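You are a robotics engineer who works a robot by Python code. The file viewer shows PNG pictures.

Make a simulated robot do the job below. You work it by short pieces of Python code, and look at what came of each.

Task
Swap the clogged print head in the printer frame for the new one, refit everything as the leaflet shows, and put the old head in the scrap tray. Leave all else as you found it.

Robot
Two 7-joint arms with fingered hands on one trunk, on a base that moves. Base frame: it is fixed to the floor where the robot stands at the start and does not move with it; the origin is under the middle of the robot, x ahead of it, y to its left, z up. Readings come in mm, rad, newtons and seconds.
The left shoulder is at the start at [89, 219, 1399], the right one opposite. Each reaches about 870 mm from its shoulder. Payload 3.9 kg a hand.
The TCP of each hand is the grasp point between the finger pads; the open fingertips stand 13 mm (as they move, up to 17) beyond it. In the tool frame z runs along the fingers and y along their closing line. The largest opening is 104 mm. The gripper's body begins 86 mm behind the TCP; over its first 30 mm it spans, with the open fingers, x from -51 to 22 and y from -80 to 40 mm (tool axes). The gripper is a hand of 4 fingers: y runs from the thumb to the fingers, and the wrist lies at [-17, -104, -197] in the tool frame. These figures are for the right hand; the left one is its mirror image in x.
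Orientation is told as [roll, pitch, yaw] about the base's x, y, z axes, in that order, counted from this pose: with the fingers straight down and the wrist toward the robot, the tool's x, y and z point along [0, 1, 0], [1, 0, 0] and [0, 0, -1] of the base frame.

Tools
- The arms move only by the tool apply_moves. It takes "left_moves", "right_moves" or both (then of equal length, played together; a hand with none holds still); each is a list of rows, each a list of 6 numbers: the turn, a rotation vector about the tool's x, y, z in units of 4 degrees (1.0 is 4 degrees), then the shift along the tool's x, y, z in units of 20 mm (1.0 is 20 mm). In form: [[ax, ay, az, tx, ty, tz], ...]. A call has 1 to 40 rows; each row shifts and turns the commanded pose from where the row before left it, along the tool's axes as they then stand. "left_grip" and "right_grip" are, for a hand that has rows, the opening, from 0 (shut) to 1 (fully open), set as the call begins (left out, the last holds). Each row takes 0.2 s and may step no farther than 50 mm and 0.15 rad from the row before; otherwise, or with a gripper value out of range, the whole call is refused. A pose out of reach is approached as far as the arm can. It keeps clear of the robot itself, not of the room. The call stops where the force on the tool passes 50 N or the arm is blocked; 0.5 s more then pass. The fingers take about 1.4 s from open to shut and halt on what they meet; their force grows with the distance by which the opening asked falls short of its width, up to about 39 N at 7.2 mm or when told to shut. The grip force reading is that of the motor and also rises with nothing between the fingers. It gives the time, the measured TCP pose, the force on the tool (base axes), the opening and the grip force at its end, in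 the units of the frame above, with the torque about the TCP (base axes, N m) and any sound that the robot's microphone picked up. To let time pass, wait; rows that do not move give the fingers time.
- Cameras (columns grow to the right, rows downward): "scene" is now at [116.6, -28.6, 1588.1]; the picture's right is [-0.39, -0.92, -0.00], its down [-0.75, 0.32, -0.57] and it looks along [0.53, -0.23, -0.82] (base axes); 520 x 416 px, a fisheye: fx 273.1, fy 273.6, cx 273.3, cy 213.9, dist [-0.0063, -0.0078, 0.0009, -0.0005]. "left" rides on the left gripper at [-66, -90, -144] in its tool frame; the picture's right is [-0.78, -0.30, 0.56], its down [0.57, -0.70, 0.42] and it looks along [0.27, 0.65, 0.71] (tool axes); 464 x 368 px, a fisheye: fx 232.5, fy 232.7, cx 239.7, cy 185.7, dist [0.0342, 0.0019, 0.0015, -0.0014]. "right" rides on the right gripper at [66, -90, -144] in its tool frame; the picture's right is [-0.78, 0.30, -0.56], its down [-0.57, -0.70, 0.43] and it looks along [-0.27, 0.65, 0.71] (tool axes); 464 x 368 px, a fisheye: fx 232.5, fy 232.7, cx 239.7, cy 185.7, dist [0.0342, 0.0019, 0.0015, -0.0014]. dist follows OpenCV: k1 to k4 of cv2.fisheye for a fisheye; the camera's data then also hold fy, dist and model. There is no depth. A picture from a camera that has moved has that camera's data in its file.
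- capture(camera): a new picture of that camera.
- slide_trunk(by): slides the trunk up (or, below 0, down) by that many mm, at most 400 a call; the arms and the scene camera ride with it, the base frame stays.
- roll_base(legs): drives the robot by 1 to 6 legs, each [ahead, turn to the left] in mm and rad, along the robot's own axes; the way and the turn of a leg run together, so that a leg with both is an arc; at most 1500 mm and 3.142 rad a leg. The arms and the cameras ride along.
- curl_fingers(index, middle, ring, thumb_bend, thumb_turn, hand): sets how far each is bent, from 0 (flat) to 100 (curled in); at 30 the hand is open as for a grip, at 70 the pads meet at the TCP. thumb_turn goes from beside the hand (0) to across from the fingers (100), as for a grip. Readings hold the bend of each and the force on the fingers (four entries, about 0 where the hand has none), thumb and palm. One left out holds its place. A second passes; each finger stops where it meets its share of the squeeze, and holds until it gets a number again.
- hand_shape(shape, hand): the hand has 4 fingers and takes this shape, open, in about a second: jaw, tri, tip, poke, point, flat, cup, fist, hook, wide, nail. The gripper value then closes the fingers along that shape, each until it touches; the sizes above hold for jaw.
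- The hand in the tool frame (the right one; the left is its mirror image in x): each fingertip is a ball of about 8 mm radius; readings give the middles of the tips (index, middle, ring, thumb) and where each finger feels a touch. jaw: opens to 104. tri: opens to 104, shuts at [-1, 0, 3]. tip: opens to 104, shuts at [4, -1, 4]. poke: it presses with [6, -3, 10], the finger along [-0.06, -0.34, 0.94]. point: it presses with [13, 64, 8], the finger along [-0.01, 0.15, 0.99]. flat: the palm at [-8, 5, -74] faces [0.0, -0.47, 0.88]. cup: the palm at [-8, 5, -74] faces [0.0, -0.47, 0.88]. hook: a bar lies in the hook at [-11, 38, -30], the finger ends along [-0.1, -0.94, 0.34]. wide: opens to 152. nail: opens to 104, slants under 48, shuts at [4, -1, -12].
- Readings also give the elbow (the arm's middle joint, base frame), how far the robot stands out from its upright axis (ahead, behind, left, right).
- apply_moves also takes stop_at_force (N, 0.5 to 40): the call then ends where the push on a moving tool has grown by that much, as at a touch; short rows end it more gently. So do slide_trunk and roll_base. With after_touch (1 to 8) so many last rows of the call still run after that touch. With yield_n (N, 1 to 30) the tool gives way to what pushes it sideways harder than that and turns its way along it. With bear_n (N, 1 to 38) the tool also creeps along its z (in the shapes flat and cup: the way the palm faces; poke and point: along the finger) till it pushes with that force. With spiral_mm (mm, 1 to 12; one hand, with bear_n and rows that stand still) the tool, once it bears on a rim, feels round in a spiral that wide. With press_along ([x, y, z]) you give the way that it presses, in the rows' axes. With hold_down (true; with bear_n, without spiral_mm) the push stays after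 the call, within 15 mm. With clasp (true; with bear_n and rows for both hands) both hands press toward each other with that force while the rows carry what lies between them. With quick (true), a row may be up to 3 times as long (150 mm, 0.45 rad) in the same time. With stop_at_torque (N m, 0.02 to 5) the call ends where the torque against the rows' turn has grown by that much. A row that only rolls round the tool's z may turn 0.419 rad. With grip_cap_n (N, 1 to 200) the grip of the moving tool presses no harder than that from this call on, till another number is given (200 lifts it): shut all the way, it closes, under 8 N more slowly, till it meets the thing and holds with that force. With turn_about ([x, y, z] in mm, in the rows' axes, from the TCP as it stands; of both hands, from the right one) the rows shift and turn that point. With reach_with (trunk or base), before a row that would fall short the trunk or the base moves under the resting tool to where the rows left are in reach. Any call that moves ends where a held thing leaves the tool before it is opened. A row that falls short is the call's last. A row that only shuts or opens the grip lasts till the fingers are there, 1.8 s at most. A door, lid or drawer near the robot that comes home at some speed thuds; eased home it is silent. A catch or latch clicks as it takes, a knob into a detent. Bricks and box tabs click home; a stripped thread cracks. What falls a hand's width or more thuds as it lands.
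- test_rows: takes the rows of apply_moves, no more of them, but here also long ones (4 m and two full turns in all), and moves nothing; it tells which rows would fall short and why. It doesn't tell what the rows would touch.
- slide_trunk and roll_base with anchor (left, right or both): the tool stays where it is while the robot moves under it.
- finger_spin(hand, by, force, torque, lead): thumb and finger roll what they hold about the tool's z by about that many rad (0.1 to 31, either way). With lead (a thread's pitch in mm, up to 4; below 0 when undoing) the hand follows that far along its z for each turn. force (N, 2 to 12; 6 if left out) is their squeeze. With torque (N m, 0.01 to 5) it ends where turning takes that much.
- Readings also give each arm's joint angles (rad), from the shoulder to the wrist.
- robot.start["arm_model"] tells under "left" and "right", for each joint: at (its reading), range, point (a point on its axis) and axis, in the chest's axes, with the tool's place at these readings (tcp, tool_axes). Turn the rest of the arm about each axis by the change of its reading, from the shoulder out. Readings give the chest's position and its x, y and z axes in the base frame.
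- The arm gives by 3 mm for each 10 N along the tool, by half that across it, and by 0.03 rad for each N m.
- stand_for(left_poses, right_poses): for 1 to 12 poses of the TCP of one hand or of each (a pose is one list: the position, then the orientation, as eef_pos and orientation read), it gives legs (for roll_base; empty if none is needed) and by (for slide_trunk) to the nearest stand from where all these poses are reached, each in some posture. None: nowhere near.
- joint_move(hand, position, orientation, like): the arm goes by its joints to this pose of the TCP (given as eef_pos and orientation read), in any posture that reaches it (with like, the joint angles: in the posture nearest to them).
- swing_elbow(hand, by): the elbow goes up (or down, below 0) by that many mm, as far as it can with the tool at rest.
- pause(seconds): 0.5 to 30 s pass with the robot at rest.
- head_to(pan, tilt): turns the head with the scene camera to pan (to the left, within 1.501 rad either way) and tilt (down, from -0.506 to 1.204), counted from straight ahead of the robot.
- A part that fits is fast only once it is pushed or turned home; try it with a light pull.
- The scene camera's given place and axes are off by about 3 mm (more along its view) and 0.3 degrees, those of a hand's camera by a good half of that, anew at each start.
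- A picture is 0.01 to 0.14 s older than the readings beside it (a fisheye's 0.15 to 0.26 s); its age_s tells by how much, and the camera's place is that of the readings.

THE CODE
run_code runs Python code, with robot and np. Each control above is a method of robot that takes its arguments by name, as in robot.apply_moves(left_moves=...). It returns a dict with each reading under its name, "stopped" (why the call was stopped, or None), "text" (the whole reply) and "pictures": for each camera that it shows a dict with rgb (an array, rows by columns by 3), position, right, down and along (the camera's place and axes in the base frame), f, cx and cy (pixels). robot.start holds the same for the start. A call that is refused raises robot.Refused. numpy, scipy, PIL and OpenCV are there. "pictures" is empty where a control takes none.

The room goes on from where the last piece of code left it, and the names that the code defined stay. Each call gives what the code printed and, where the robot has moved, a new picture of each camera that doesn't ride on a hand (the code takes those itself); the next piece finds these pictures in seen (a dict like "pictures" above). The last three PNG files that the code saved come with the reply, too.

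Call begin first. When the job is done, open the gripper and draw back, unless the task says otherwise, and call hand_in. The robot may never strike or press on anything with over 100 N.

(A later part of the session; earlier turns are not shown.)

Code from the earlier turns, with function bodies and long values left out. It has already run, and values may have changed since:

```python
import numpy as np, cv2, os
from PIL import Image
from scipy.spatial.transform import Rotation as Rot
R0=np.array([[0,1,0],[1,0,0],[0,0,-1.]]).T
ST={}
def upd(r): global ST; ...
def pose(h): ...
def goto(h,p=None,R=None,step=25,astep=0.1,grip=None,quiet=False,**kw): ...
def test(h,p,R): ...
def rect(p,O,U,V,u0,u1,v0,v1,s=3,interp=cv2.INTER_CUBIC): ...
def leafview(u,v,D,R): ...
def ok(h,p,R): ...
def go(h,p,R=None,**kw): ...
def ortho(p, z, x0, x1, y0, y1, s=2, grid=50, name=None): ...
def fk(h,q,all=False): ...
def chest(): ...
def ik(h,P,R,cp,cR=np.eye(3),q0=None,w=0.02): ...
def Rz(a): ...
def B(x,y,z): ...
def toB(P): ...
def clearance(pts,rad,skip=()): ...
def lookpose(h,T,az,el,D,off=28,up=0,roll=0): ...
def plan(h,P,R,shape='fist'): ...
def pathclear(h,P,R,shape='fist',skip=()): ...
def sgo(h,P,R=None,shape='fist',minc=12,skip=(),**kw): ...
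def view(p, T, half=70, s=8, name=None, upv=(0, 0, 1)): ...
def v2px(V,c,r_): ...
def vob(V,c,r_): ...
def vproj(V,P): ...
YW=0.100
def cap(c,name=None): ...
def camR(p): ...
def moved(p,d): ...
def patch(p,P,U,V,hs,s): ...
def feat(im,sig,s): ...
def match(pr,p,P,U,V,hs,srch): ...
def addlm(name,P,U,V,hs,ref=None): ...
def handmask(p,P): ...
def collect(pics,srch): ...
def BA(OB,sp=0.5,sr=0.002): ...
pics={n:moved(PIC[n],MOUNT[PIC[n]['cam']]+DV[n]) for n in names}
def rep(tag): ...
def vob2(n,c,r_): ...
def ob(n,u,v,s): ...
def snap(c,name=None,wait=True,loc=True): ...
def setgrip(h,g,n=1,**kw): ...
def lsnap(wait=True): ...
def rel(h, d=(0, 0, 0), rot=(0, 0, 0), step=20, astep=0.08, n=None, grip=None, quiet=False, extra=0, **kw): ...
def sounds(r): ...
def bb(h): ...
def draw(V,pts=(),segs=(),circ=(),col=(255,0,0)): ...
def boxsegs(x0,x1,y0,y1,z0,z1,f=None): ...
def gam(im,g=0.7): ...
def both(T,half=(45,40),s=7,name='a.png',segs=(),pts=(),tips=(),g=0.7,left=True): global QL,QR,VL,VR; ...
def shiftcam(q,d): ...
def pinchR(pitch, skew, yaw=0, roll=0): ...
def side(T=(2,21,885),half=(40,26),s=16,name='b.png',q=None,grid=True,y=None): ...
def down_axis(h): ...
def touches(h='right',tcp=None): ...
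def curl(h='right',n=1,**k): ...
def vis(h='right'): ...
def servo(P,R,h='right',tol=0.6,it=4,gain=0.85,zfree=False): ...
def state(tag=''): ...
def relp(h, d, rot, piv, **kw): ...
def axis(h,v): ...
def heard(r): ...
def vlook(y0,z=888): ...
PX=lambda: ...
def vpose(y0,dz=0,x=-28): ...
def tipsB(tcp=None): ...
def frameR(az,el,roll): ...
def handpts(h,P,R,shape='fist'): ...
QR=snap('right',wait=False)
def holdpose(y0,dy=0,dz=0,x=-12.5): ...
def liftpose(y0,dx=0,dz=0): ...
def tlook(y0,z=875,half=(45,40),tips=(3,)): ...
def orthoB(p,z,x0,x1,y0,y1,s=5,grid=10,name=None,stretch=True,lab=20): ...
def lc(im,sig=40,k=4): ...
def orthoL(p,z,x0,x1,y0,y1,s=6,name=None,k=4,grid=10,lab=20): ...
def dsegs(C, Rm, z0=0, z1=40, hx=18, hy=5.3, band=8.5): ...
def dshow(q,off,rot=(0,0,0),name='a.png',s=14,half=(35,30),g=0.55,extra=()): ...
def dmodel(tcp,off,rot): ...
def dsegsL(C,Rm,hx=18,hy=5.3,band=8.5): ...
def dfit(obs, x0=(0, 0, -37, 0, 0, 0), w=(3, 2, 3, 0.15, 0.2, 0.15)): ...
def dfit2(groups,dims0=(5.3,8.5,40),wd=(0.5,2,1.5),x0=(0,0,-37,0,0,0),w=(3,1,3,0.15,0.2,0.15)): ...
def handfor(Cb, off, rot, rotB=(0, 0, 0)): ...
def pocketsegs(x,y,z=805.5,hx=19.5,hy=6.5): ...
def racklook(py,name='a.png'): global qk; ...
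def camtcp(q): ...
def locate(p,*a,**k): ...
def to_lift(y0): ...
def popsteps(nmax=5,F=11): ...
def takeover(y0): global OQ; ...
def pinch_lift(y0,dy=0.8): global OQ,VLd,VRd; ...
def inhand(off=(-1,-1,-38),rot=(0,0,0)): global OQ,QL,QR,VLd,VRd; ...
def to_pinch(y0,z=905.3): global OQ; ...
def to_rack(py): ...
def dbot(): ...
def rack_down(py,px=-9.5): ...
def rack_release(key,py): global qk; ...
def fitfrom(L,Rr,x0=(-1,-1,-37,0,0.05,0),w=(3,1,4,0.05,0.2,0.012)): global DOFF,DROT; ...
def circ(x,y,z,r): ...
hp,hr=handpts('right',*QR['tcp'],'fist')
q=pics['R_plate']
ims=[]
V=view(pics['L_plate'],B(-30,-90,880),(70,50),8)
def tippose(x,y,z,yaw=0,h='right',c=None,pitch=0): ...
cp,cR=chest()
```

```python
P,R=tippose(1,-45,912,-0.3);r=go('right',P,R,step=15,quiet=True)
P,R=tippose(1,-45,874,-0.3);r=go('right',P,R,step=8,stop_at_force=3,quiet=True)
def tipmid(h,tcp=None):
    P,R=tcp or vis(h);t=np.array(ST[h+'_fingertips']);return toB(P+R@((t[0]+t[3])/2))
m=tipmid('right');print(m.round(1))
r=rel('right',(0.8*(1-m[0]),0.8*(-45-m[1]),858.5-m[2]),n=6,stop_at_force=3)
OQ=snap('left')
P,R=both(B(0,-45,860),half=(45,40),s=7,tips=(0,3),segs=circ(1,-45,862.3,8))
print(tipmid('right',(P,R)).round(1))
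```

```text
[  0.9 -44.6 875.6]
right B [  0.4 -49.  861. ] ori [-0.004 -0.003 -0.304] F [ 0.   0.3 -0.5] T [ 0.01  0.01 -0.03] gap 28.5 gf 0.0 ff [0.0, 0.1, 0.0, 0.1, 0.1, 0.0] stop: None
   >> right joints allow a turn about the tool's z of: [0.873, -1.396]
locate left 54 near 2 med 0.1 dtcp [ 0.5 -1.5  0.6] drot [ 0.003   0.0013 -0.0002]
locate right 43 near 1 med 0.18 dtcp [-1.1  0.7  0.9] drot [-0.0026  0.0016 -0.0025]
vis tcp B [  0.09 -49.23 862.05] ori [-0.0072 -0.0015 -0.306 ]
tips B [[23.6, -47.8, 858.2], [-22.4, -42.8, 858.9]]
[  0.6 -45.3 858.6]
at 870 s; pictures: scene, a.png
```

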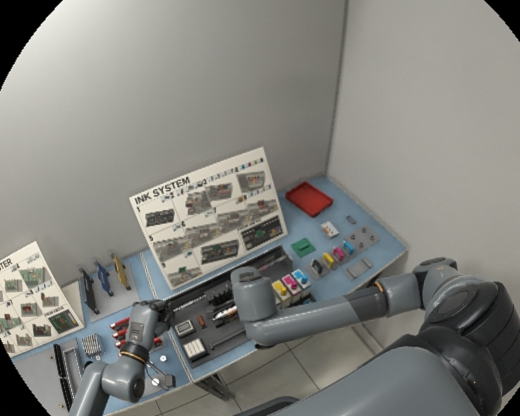

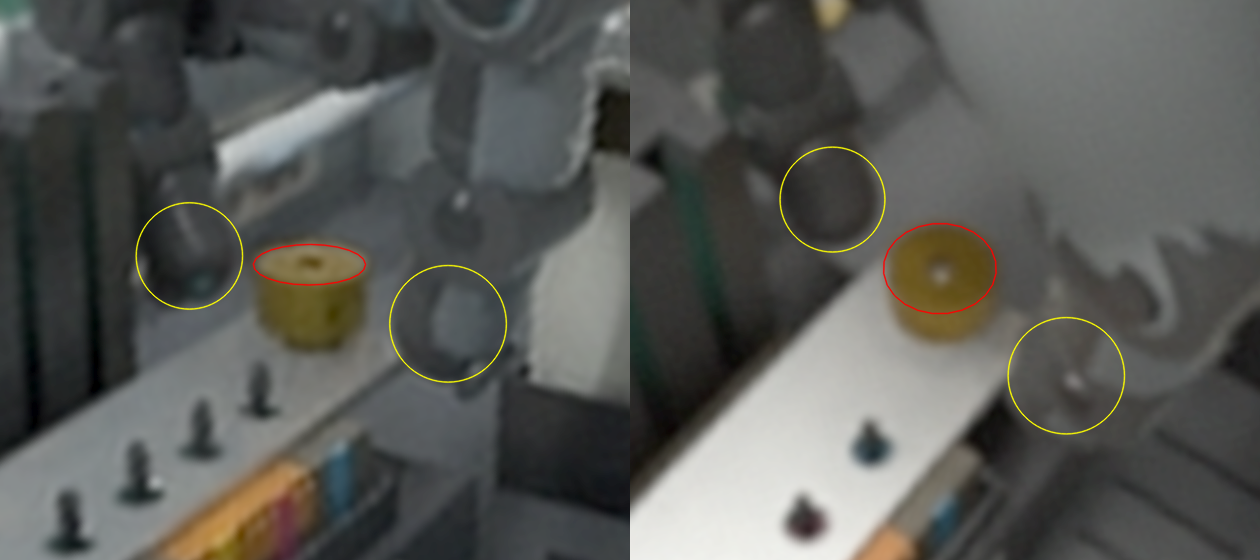

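```python
setgrip('right',0.0,n=3,grip_cap_n=7)
state()
q0L=lsnap();q0R=cap('right')
r=upd(robot.finger_spin(hand='right',by=-6.28,force=8))
print(r['text'])
P,R=both(B(0,-45,860),half=(30,28),s=11,tips=(),segs=circ(1,-45,862.3,8))
```

```text
right B [  1.7 -48.5 861.4] ori [-0.004 -0.005 -0.304] F [1.4 0.7 1.7] T [-0.   -0.05 -0.01] gap 8.9 gf 6.7 ff [7.5, 0.0, 0.1, 0.1, 5.5, 0.0] stop: None
      touch [[13.1, -46.2, 853.2], None, None, [-5.7, -45.1, 858.8]] tips [8.0, 13.0, 4.6] [-0.6, -13.7, 2.1] [65.0, 100.0, 100.0, 66.0, 100.0]
time_s: 907.0
left_eef_pos: [568.3, 80.4, 919.1]
left_orientation: [-0.133, -0.787, -0.424]
left_force: [0.0, -0.3, 0.7]
left_mean force: [0.17, -0.04, -0.1]
left_wrist_torque: [0.03, -0.02, 0.01]
left_finger_gap: 0.0
left_gripper_force: 0.1
left_shape: fist
left_bend: [99.0, 100.0, 100.0, 85.0, 84.0]
left_finger forces: [0.0, 0.1, 0.0, 0.0, 0.0, 0.0]
left_fingertips: [[-7.6, -5.3, -55.3], [10.6, -7.2, -56.0], [29.9, -10.8, -61.4], [-20.9, 15.4, -18.6]]
left_joint angles: [-0.227, 0.759, -0.459, 1.948, -2.611, -0.068, -3.028]
left_elbow: [131.3, 414.7, 1078.7]
right_eef_pos: [558.0, -128.7, 866.4]
right_orientation: [0.021, -0.018, 0.627]
right_force: [-0.9, 0.2, 0.0]
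right_mean force: [0.5, -0.25, 0.22]
right_wrist_torque: [-0.02, 0.0, 0.0]
right_finger_gap: 0.4
right_gripper_force: 17.3
right_shape: tip
right_bend: [71.0, 100.0, 100.0, 70.0, 100.0]
right_finger forces: [0.0, 0.0, 0.0, 0.0, 0.0, 0.1]
right_fingertips: [[7.2, 5.4, 2.3], [-11.3, -2.5, -57.3], [-30.4, -4.3, -65.5], [-2.7, 2.1, -0.2]]
right_joint angles: [0.428, 1.152, -1.18, 2.126, 0.347, -0.658, 0.817]
right_elbow: [278.7, -468.7, 1172.3]
trunk travel left (down, up): [-745.0, 195.0]
robot x, y, heading: [97.6, 1.4, -0.003]
stands out: [514.0, 235.0, 492.0, 536.0]
chest position: [100.9, -0.4, 1293.1]
chest axes: [[1.0, 0.0001, -0.0001], [-0.0001, 1.0, 0.0], [0.0001, 0.0, 1.0]]
head pan, tilt: [-0.45, 0.801]
fingers rolled: -1.501
strokes: 2
stopped: the grip shut on nothing
locate right 34 near 1 med 0.15 dtcp [ 0.1  0.3 -0.4] drot [ 0.001  -0.0013 -0.0021]
vis tcp B [  7.55 -66.1  866.71] ori [ 0.0204 -0.0188  0.5248]
at 908 s; pictures: scene, a.png
```

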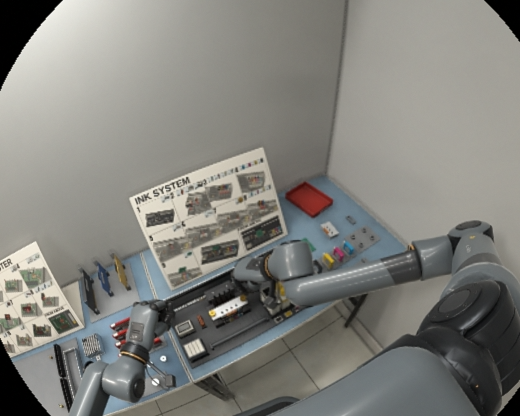

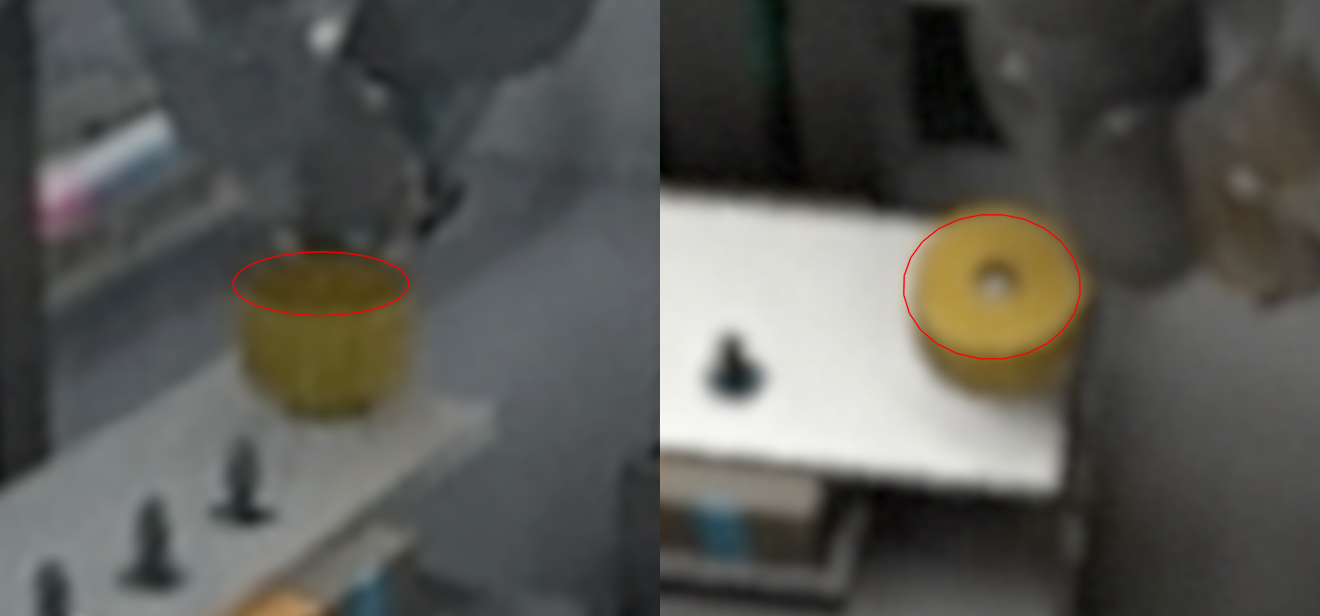

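```python
print(touches())
r=rel('right',(0,-4,8),n=3,stop_at_force=4)
r=rel('right',(0,0,45),n=5,stop_at_force=4)
setgrip('right',0.27,n=1)
P,R=tippose(1,-45,915,-0.5);r=go('right',P,R,step=15,quiet=True)
OQ=snap('left','L_after')
a=pics['L_O2'];ims=[]
for p in (a,OQ):
    V=view(p,B(-10,-50,860),(130,70),4);ims.append(gam(V['im'],0.7))
Image.fromarray(np.vstack(ims)).save('a.png')
ims=[]
for p in (a,OQ):
    V=view(p,B(1,-45,858),(20,16),16);V['im']=gam(V['im'],0.7);draw(V,segs=circ(1,-45,862.3,8));ims.append(V['im'])
Image.fromarray(np.hstack(ims)).save('b.png')
```

```text
[[13.8, -56.6, 858.5], None, None, [-0.6, -69.2, 863.1]]
right B [  7.2 -71.1 875.1] ori [ 0.023 -0.019  0.527] F [ 0.4  0.2 -0.2] T [-0.01  0.01  0.01] gap 0.0 gf 7.4 ff [0.0, 0.0, 0.0, 0.0, 0.0, 0.0] stop: None
   >> right joints allow a turn about the tool's z of: [1.745, -0.524]
right B [  6.7 -70.9 921.5] ori [ 0.023 -0.019  0.527] F [0.8 0.1 0.1] T [-0.   -0.02 -0.02] gap 0.0 gf 7.0 ff [0.0, 0.0, 0.0, 0.1, 0.0, 0.1] stop: None
   >> right joints allow a turn about the tool's z of: [1.571, -3.84]
locate left 52 near 1 med 0.09 dtcp [ 0.6 -1.8  0.6] drot [ 0.0033  0.0016 -0.0002]
at 915 s; pictures: scene, a.png, b.png
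```

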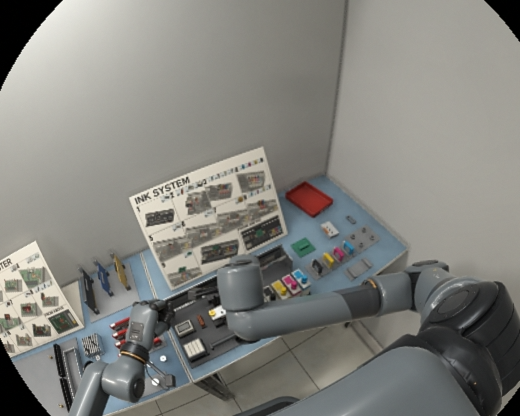

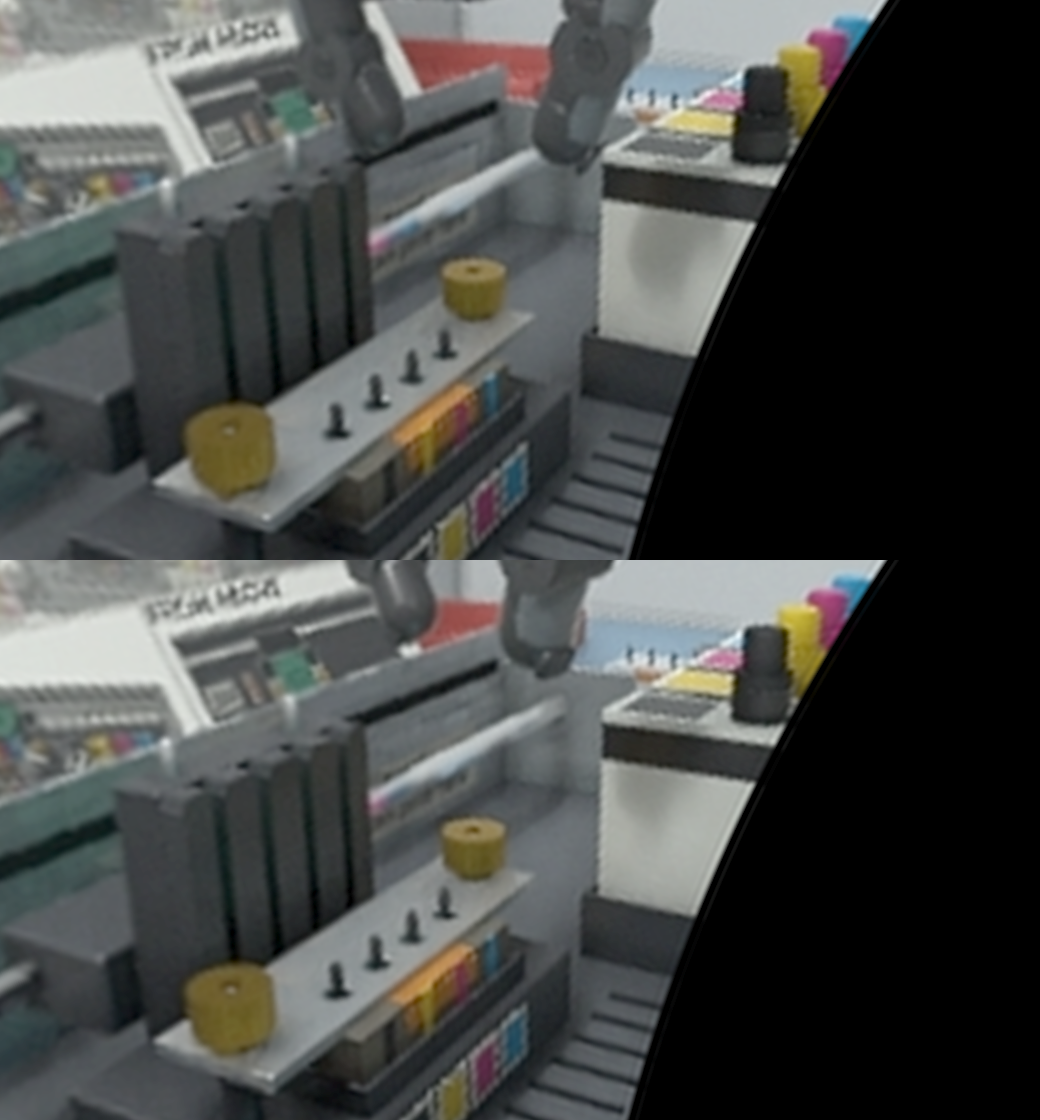

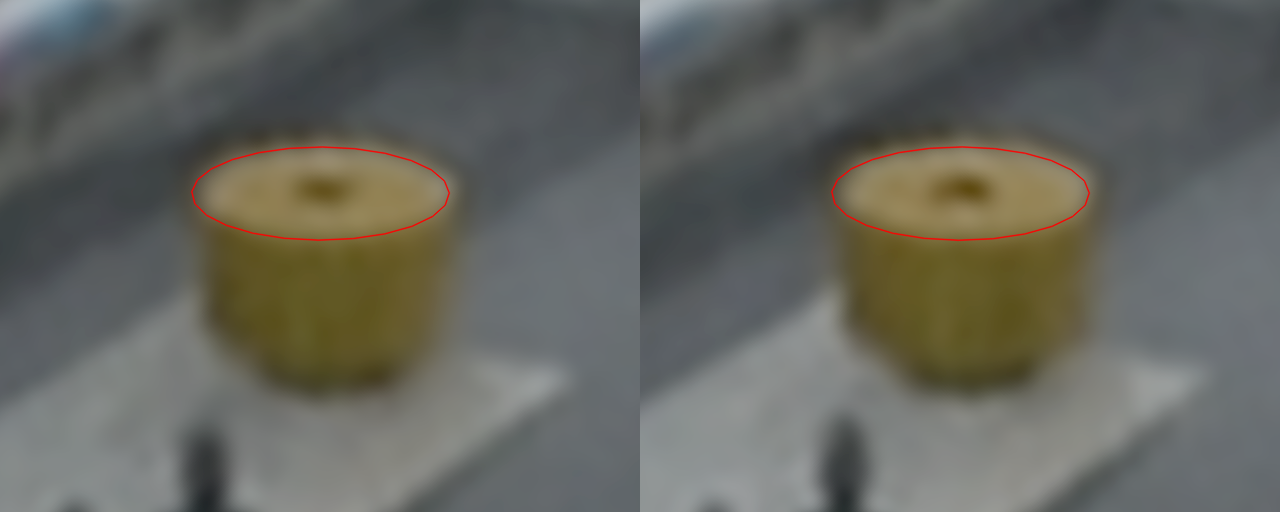

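```python
def nut_go(h,nx,ny,z,yaw,above=16):
    P,R=tippose(nx,ny,z+above,yaw,h);r=go(h,P,R,step=8,stop_at_force=3,quiet=True)
    m=tipmid(h)
    r=rel(h,(0.8*(nx-m[0]),0.8*(ny-m[1]),z-m[2]),n=6,stop_at_force=3,quiet=True)
    m=tipmid(h);print('tips mid',m.round(1),r['stopped']);return m
def twist(h,ang,n=None,lift=0,extra=0,grip=None,**kw):
    # ang>0: counter-clockwise from above (undo)
    n=n or int(np.ceil(abs(ang)/0.145))
    row=[0,0,-np.degrees(ang/n)/4,0,0,-lift/n/20]
    a={h+'_moves':[row]*n+[[0]*6]*extra}
    if grip is not None:a[h+'_grip']=grip
    return upd(robot.apply_moves(**a,turn_about=[3.7 if h=='right' else -3.7,-0.4,0],**kw))
def rep(h,tag=''):
    print(tag,'B',toB(pose(h)[0]).round(1),'yaw',round(ST[h+'_orientation'][2]-YW,2),'F',(np.array(ST[h+'_force'])@Rz(YW)).round(1),'Tz',ST[h+'_wrist_torque'][2],'gap',ST[h+'_finger_gap'],'ff',ST[h+'_finger forces'][:5],heard(ST) if 'text' in ST else '',ST.get('stopped') or '')
m=nut_go('right',1,-45,859.2,-0.8)
setgrip('right',0.0,n=2,grip_cap_n=14);rep('right','shut');print(touches())
for i in range(3):
    r=twist('right',0.22,n=2,extra=1);rep('right',i);print('    ',touches(),ST['right_fingertips'][0],ST['right_fingertips'][3])
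P,R=both(B(0,-45,865),half=(40,36),s=8,tips=(),segs=circ(1,-45,862.3,8))
```

```text
tips mid [  0.5 -45.1 859.4] None
shut B [ -1.9 -47.2 861.7] yaw -0.8 F [-2.   1.5  0.3] Tz 0.0 gap 10.7 ff [4.1, 0.0, 0.1, 0.0, 6.4] [] 
[[7.4, -48.6, 857.9], None, None, [-5.2, -40.8, 857.7]]
0 B [ -1.6 -47.3 861.7] yaw -0.58 F [-1.  -0.6  0.2] Tz -0.07 gap 10.7 ff [4.7, 0.0, 0.0, 0.0, 5.7] [] 
     [[8.0, -45.4, 858.4], None, None, [-5.8, -42.6, 858.4]] [8.2, 13.0, 3.9] [-0.2, -12.5, 2.4]
1 B [  0.3 -48.  861.6] yaw -0.36 F [-1.   0.   1.5] Tz -0.07 gap 11.3 ff [10.3, 0.0, 0.1, 0.0, 12.0] [] 
     [[10.2, -44.3, 857.3], None, None, [-5.3, -45.6, 859.8]] [8.1, 11.8, 4.2] [-0.8, -11.4, 1.8]
2 B [  0.8 -48.1 861.9] yaw -0.14 F [-1.4 -0.4  0.8] Tz -0.06 gap 10.7 ff [11.6, 0.0, 0.0, 0.0, 12.7] [] 
     [[9.6, -42.1, 857.0], None, None, [-5.8, -47.1, 859.2]] [7.7, 12.2, 4.1] [-0.4, -11.8, 2.2]
locate right 48 near 3 med 0.2 dtcp [-0.7 -0.1  0.1] drot [-0.0011  0.0009 -0.0038]
vis tcp B [  0.21 -48.57 862.42] ori [-0.0081  0.0013 -0.1443]
at 925 s; pictures: scene, a.png
```

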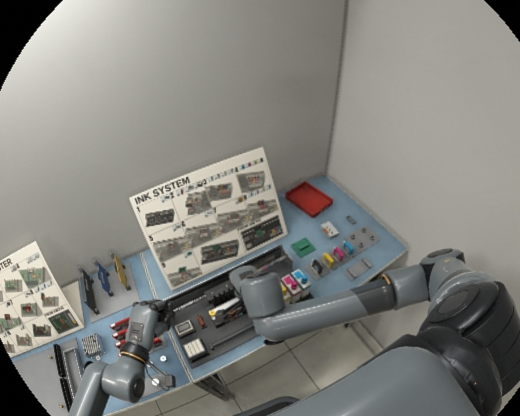

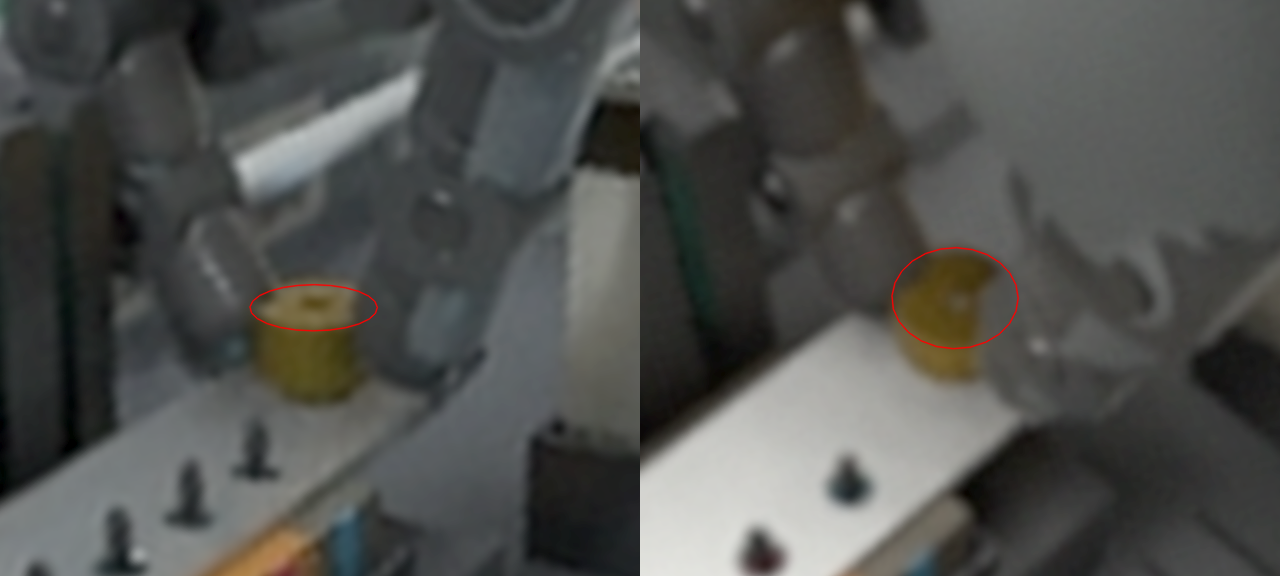

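```python
def stroke(h,ang,cap=22,opn=0.2,log=True):
    setgrip(h,opn,n=1)
    twist(h,-ang)
    setgrip(h,0.0,n=3,grip_cap_n=cap)
    f0=ST[h+'_finger forces']
    r=twist(h,ang,extra=0)
    if log:rep(h,'%.1f/%.1f'%(f0[0],f0[4]))
    return r
def nuth(ref,cur,nx,ny,z=860,half=(9,7)):
    # vertical image shift of the nut between two left pictures, in mm
    A=view(ref,B(nx,ny,z),half,8)['im'].astype(np.float32);Bv=view(cur,B(nx,ny,z+4),(half[0]+3,half[1]+12),8)['im'].astype(np.float32)
    f=lambda im:cv2.GaussianBlur((im[...,0]+im[...,1])/2-im[...,2],(0,0),2)
    m=cv2.matchTemplate(f(Bv),f(A),cv2.TM_CCOEFF_NORMED);_,mx,_,loc=cv2.minMaxLoc(m)
    d=B(nx,ny,z)-ref['position'];c=np.hypot(d[0],d[1])/np.linalg.norm(d)
    return round(4+(12-loc[1]/8)/c,2),round(mx,2)
for i in range(6): stroke('right',0.7)
setgrip('right',0.27,n=1)
P,R=both(B(0,-45,865),half=(40,36),s=8,tips=(),segs=circ(1,-45,862.3,8))
Lref=pics['L_O2'];print(nuth(Lref,pics['L_after'],1,-45,858),nuth(Lref,QL,1,-45,858))
```

```text
15.5/15.3 B [  0.8 -48.9 861.7] yaw -0.14 F [ 1.3 -1.4 -0.4] Tz -0.03 gap 12.2 ff [11.3, 0.0, 0.0, 0.0, 10.5] [] 
16.8/15.8 B [  9.1 -53.7 860.9] yaw -0.33 F [ 8.4 -3.3 -1.1] Tz -0.08 gap 5.0 ff [14.5, 0.0, 0.1, 0.0, 0.0] [] stopped in row 5 (right hand): the held thing left the tool; the commanded pose is now the measured one
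20.4/20.6 B [  5.5 -52.1 861.7] yaw -0.33 F [ 4.2  5.5 -0.3] Tz -0.03 gap 5.0 ff [24.0, 0.0, 0.1, 0.1, 20.7] [] 
20.4/20.9 B [  6.8 -49.4 862.1] yaw -0.33 F [3.4 4.3 0.2] Tz -0.1 gap 6.0 ff [23.3, 0.1, 0.1, 0.0, 21.0] [] 
21.4/20.7 B [  6.3 -51.1 863.6] yaw -0.33 F [ 2.4  5.3 -0.8] Tz -0.05 gap 5.8 ff [23.7, 0.0, 0.1, 0.0, 21.6] [] 
20.3/21.4 B [  5.8 -51.5 863.9] yaw -0.33 F [1.5 6.8 0.5] Tz -0.04 gap 5.4 ff [22.2, 0.0, 0.0, 0.0, 21.4] [] 
locate right 42 near 1 med 0.17 dtcp [-3.3 -0.2  0.2] drot [-0.0029  0.0048 -0.0023]
vis tcp B [  4.61 -52.2  863.45] ori [-0.0157 -0.007  -0.3297]
(np.float64(0.23), 1.0) (np.float64(0.76), 0.97)
at 969 s; pictures: scene, a.png
```

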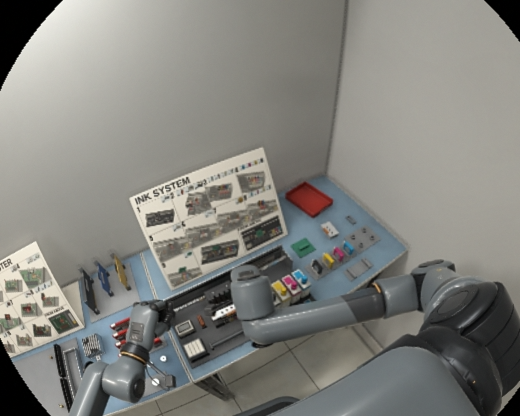

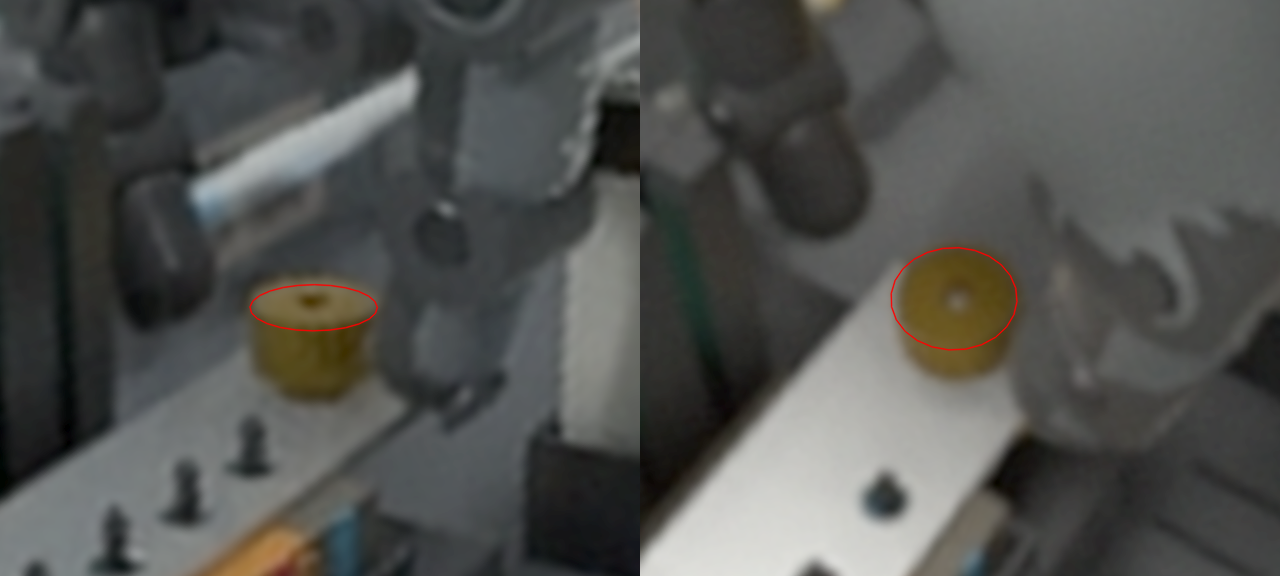

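```python
import time
r=rel('right',(-3,3,22),n=4,stop_at_force=4)
r=upd(robot.hand_shape(shape='tri',hand='right')) if False else None
r=rel('right',(0,0,30),n=2)
r=upd(robot.hand_shape(shape='tri',hand='right'))
setgrip('right',0.24,n=1)
CTRI={'right':np.array([-1.0,0.8,3.5]),'left':np.array([1.0,0.8,3.5])}
def cen(h,tcp=None):
    P,R=tcp or vis(h);return toB(P+R@CTRI[h])
def nut_go(h,nx,ny,z,yaw,above=16):
    P,R=tippose(nx,ny,z+above,yaw,h,c=CTRI[h]);r=go(h,P,R,step=8,stop_at_force=3,quiet=True)
    m=cen(h)
    r=rel(h,(0.8*(nx-m[0]),0.8*(ny-m[1]),z-m[2]),n=6,stop_at_force=3,quiet=True)
    m=cen(h);print('centre',m.round(1),r['stopped']);return m
def twist(h,ang,n=None,lift=0,extra=0,grip=None,**kw):
    n=n or int(np.ceil(abs(ang)/0.145))
    row=[0,0,-np.degrees(ang/n)/4,0,0,-lift/n/20]
    a={h+'_moves':[row]*n+[[0]*6]*extra}
    if grip is not None:a[h+'_grip']=grip
    return upd(robot.apply_moves(**a,turn_about=[float(CTRI[h][0]),float(CTRI[h][1]),0],**kw))
m=nut_go('right',1,-45,860,-0.85)
setgrip('right',0.0,n=3,grip_cap_n=10);rep('right','shut');print(touches(),ST['right_fingertips'])
P,R=both(B(0,-45,865),half=(40,36),s=8,tips=(),segs=circ(1,-45,862.3,8));print(cen('right',(P,R)))
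```

```text
right B [  1.9 -49.9 884.3] ori [-0.014 -0.01  -0.327] F [-1.   0.2  1.1] T [-0.01  0.01  0.01] gap 28.9 gf 0.0 ff [0.0, 0.0, 0.0, 0.0, 0.0, 0.0] stop: None
   >> right joints allow a turn about the tool's z of: [1.047, -1.571]
right B [  1.8 -50.9 915.5] ori [-0.014 -0.008 -0.328] F [-0.1 -0.4 -0.5] T [ 0.01 -0.04 -0.01] gap 28.9 gf 0.0 ff [0.0, 0.1, 0.0, 0.1, 0.0, 0.0] stop: None
   >> right joints allow a turn about the tool's z of: [0.698, -4.887]
centre [  1.1 -45.  859.1] None
shut B [  2.7 -45.  861.8] yaw -0.84 F [ 1.  -2.2  0.6] Tz 0.02 gap 10.7 ff [3.2, 3.0, 0.1, 0.1, 3.8] [] 
[[10.5, -48.2, 857.0], [1.2, -53.2, 858.2], None, [-1.5, -39.8, 860.3]] [[7.1, 11.4, 3.6], [-10.5, 8.8, 5.0], [-30.6, -7.0, -57.4], [-0.5, -14.1, 2.1]]
locate right 30 near 0 med 0.18 dtcp [-2.  -0.4  0.6] drot [-0.0021  0.0065 -0.0048]
vis tcp B [  1.71 -44.37 862.73] ori [-0.0086  0.0007 -0.8476]
[  1.46129072 -45.65099027 859.23823377]
at 980 s; pictures: scene, a.png
```

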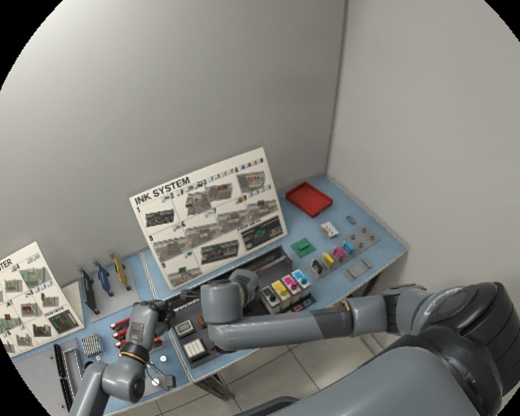

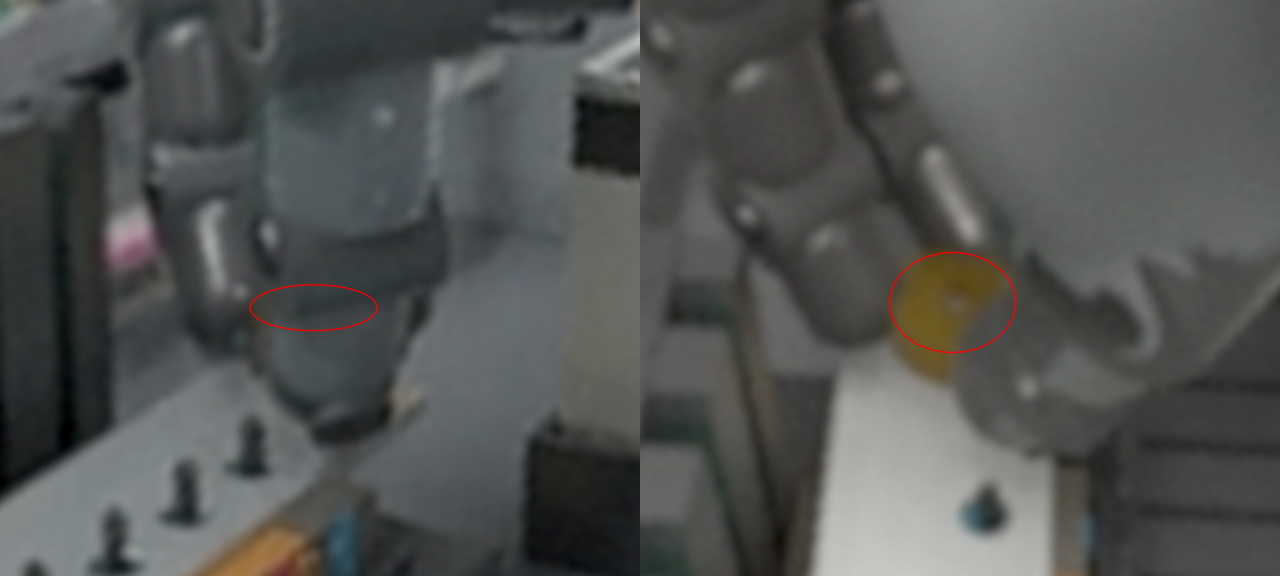

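```python
CTRI={'right':np.array([-1.0,0.2,3.5]),'left':np.array([1.0,0.2,3.5])}
def chk(h,r,lim=9):
    if r['stopped'] or np.linalg.norm(ST[h+'_force'])>lim or heard(r):
        rep(h,'!!');print(touches(h));raise RuntimeError('guard')
def stroke(h,ang,cap=12,opn=0.19,log=True,lift=0,nclose=2):
    # begins and ends open at the start yaw
    r=setgrip(h,0.0,n=nclose,grip_cap_n=cap);chk(h,r)
    f0=ST[h+'_finger forces']
    r=twist(h,ang,lift=lift);chk(h,r)
    if log:rep(h,'%.0f/%.0f/%.0f'%(f0[0],f0[1],f0[4]))
    r=setgrip(h,opn,n=1);chk(h,r)
    r=twist(h,-ang);chk(h,r)
t0=time.time()
for i in range(5): stroke('right',0.65)
print(time.time()-t0)
r=twist('right',0.55)
setgrip('right',0.26,n=1)
P,R=both(B(0,-45,865),half=(40,36),s=8,tips=(),segs=circ(1,-45,862.3,8))
print(nuth(Lref,QL,1,-45,858),cen('right',(P,R)))
```

```text
5/4/5 B [  0.4 -43.9 862.7] yaw -0.2 F [ 1.3 -1.9  0.1] Tz -0.05 gap 8.2 ff [6.7, 6.6, 0.0, 0.1, 8.1] [] 
5/2/5 B [  0.8 -44.8 862.5] yaw -0.2 F [-0.9 -5.1 -0.1] Tz -0.04 gap 7.3 ff [7.1, 7.6, 0.0, 0.0, 9.3] [] 
6/4/7 B [  0.6 -44.9 862. ] yaw -0.19 F [-0.7 -1.2  0.1] Tz -0.07 gap 10.7 ff [4.0, 3.8, 0.1, 0.1, 5.6] [] 
6/3/8 B [  1.4 -45.4 861.6] yaw -0.2 F [-3.1 -5.1  0.2] Tz -0.07 gap 8.3 ff [5.8, 6.7, 0.0, 0.0, 9.1] [] 
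5/5/7 B [  2.7 -43.3 861.6] yaw -0.2 F [ 0.4 -3.9  0.3] Tz -0.05 gap 11.2 ff [5.3, 4.7, 0.0, 0.0, 5.4] [] 
38.270435094833374
locate right 44 near 1 med 0.21 dtcp [-2.1 -0.7  1.4] drot [-0.0029  0.0026 -0.0029]
vis tcp B [  1.15 -43.8  862.81] ori [-0.0045  0.0005 -0.2952]
(np.float64(1.57), 0.95) [  1.04286707 -44.83296507 859.31660579]
at 1011 s; pictures: scene, a.png
```

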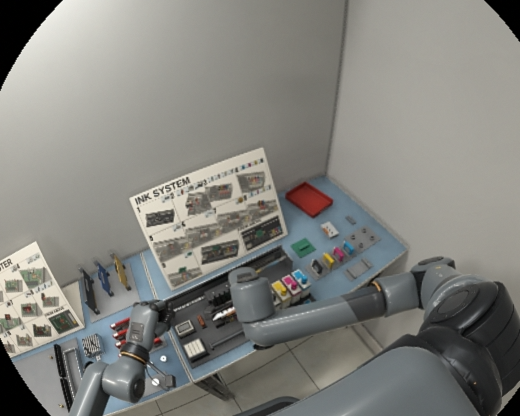

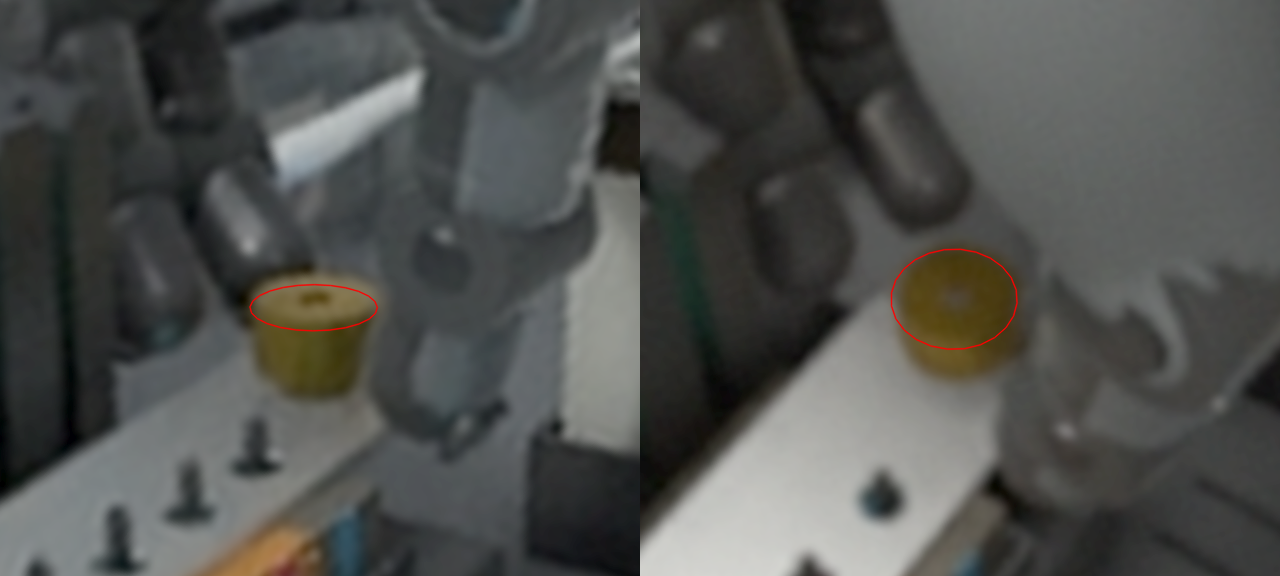

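```python
def nutlook(nx,ny,name='a.png'):
    global QL
    QL=lsnap()
    ims=[]
    for p in (Lref,QL):
        V=view(p,B(nx,ny,860),(18,18),16);V['im']=gam(V['im'],0.7);draw(V,segs=circ(nx,ny,862.3,8));ims.append(V['im'])
    Image.fromarray(np.hstack(ims)).save(name);print('rise',nuth(Lref,QL,nx,ny,858))
r=rel('right',(0,0,25),n=3,quiet=True);nutlook(1,-45,'b.png')
m=nut_go('right',1,-45,860.5,-0.85,above=14)
for i in range(5): stroke('right',0.65,cap=28,nclose=3)
r=rel('right',(0,0,25),n=3,quiet=True,grip=0.22);nutlook(1,-45)
```

```text
rise (np.float64(0.9), 0.99)
centre [ -0.2 -44.8 861.3] None
13/14/26 B [ -0.4 -44.5 863. ] yaw -0.21 F [-4.1 -0.1  0.1] Tz -0.05 gap 5.8 ff [13.3, 15.9, 0.0, 0.1, 26.4] [] 
14/11/22 B [  1.2 -43.3 863.7] yaw -0.2 F [-1.8 -1.8  0.9] Tz -0.02 gap 3.0 ff [15.6, 15.6, 0.0, 0.1, 25.1] [] 
12/8/17 B [  1.  -43.9 863.7] yaw -0.2 F [1.2 2.5 0.2] Tz -0.01 gap 4.1 ff [18.7, 13.6, 0.2, 0.0, 25.0] [] 
17/12/23 B [  1.4 -43.1 863.8] yaw -0.2 F [-1.2  0.1 -1. ] Tz -0.04 gap 3.5 ff [18.0, 11.5, 0.1, 0.0, 22.5] [] 
15/15/26 B [  1.2 -44.8 864.2] yaw -0.2 F [-1.9 -0.9  0.6] Tz 0.02 gap 4.3 ff [15.8, 16.9, 0.1, 0.0, 26.5] [] 
rise (np.float64(1.44), 0.99)
at 1050 s; pictures: scene, b.png, a.png
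```

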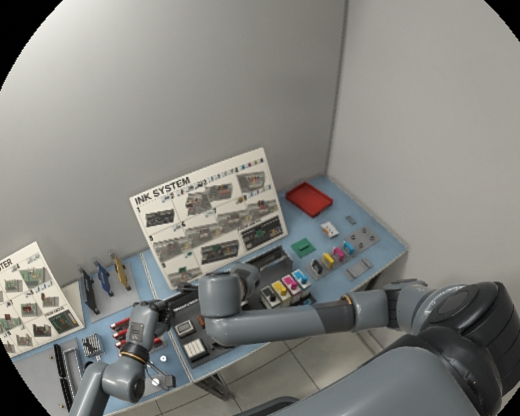

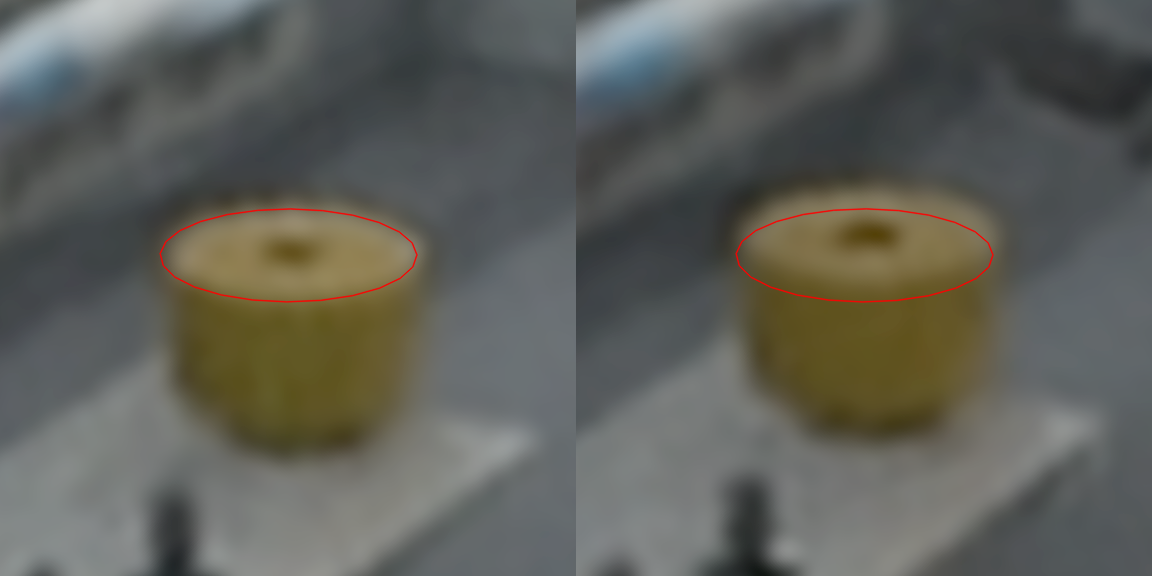

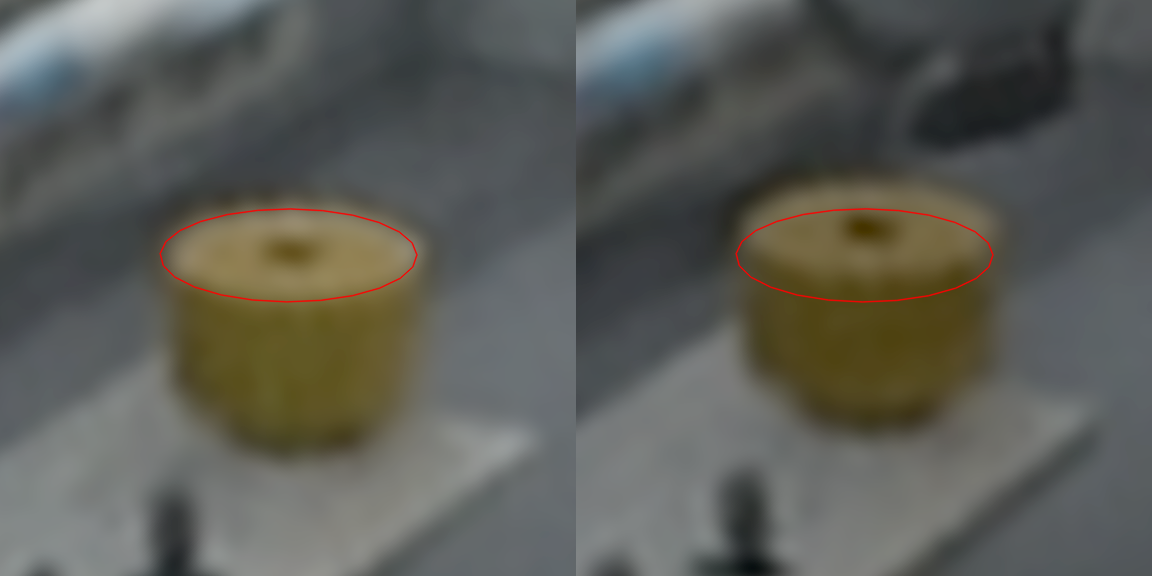

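```python
def shift(ref,cur,T,half=(6,6),col=None,srch=6,s=8):
    A=view(ref,B(*T),half,s)['im'].astype(np.float32);Bv=view(cur,B(*T),(half[0]+srch,half[1]+srch),s)['im'].astype(np.float32)
    f=(lambda im:cv2.GaussianBlur((im[...,0]+im[...,1])/2-im[...,2],(0,0),2)) if col else (lambda im:cv2.GaussianBlur(im.mean(2),(0,0),2))
    m=cv2.matchTemplate(f(Bv),f(A),cv2.TM_CCOEFF_NORMED);_,mx,_,loc=cv2.minMaxLoc(m)
    d=B(*T)-ref['position'];c=np.hypot(d[0],d[1])/np.linalg.norm(d)
    return np.array([loc[0]/s-srch,(srch-loc[1]/s)/c,mx]).round(2)
OQ=snap('left')
FE={'nutR':((1,-45,858),(9,8),1),'nutL':((1,45,858),(9,8),1),'spikeC':((-4.7,-21,853),(4,5),0),'spikeK':((-4.7,21,853),(4,5),0),'cornerR':((-13,-52,850),(4,4),0),'cornerL':((-13,52,850),(5,5),0),'wall':((21,30,890),(8,8),0),'label':((-23,0,822),(12,10),0),'tank':((-12,-90,884),(6,6),0)}
for k,(T,hf,c) in FE.items(): print(k,shift(Lref,OQ,T,hf,c))
ims=[]
for p in (Lref,OQ):
    V=view(p,B(-5,-10,848),(60,32),10);ims.append(gam(V['im'],0.7))
Image.fromarray(np.vstack(ims)).save('a.png')
```

```text
locate left 55 near 1 med 0.1 dtcp [ 0.6 -1.5  0.7] drot [ 0.0028  0.002  -0.0006]
nutR [-0.12  1.08  0.99]
nutL [-0.12  0.    0.99]
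spikeC [-0.25  0.69  0.98]
spikeK [-0.12  0.28  0.99]
cornerR [-1.    1.36  0.93]
cornerL [-0.12 -0.15  1.  ]
wall [-0.12  0.13  0.99]
label [0.12 0.3  0.94]
tank [1.88 1.94 0.76]
at 1051 s; pictures: scene, a.png
```

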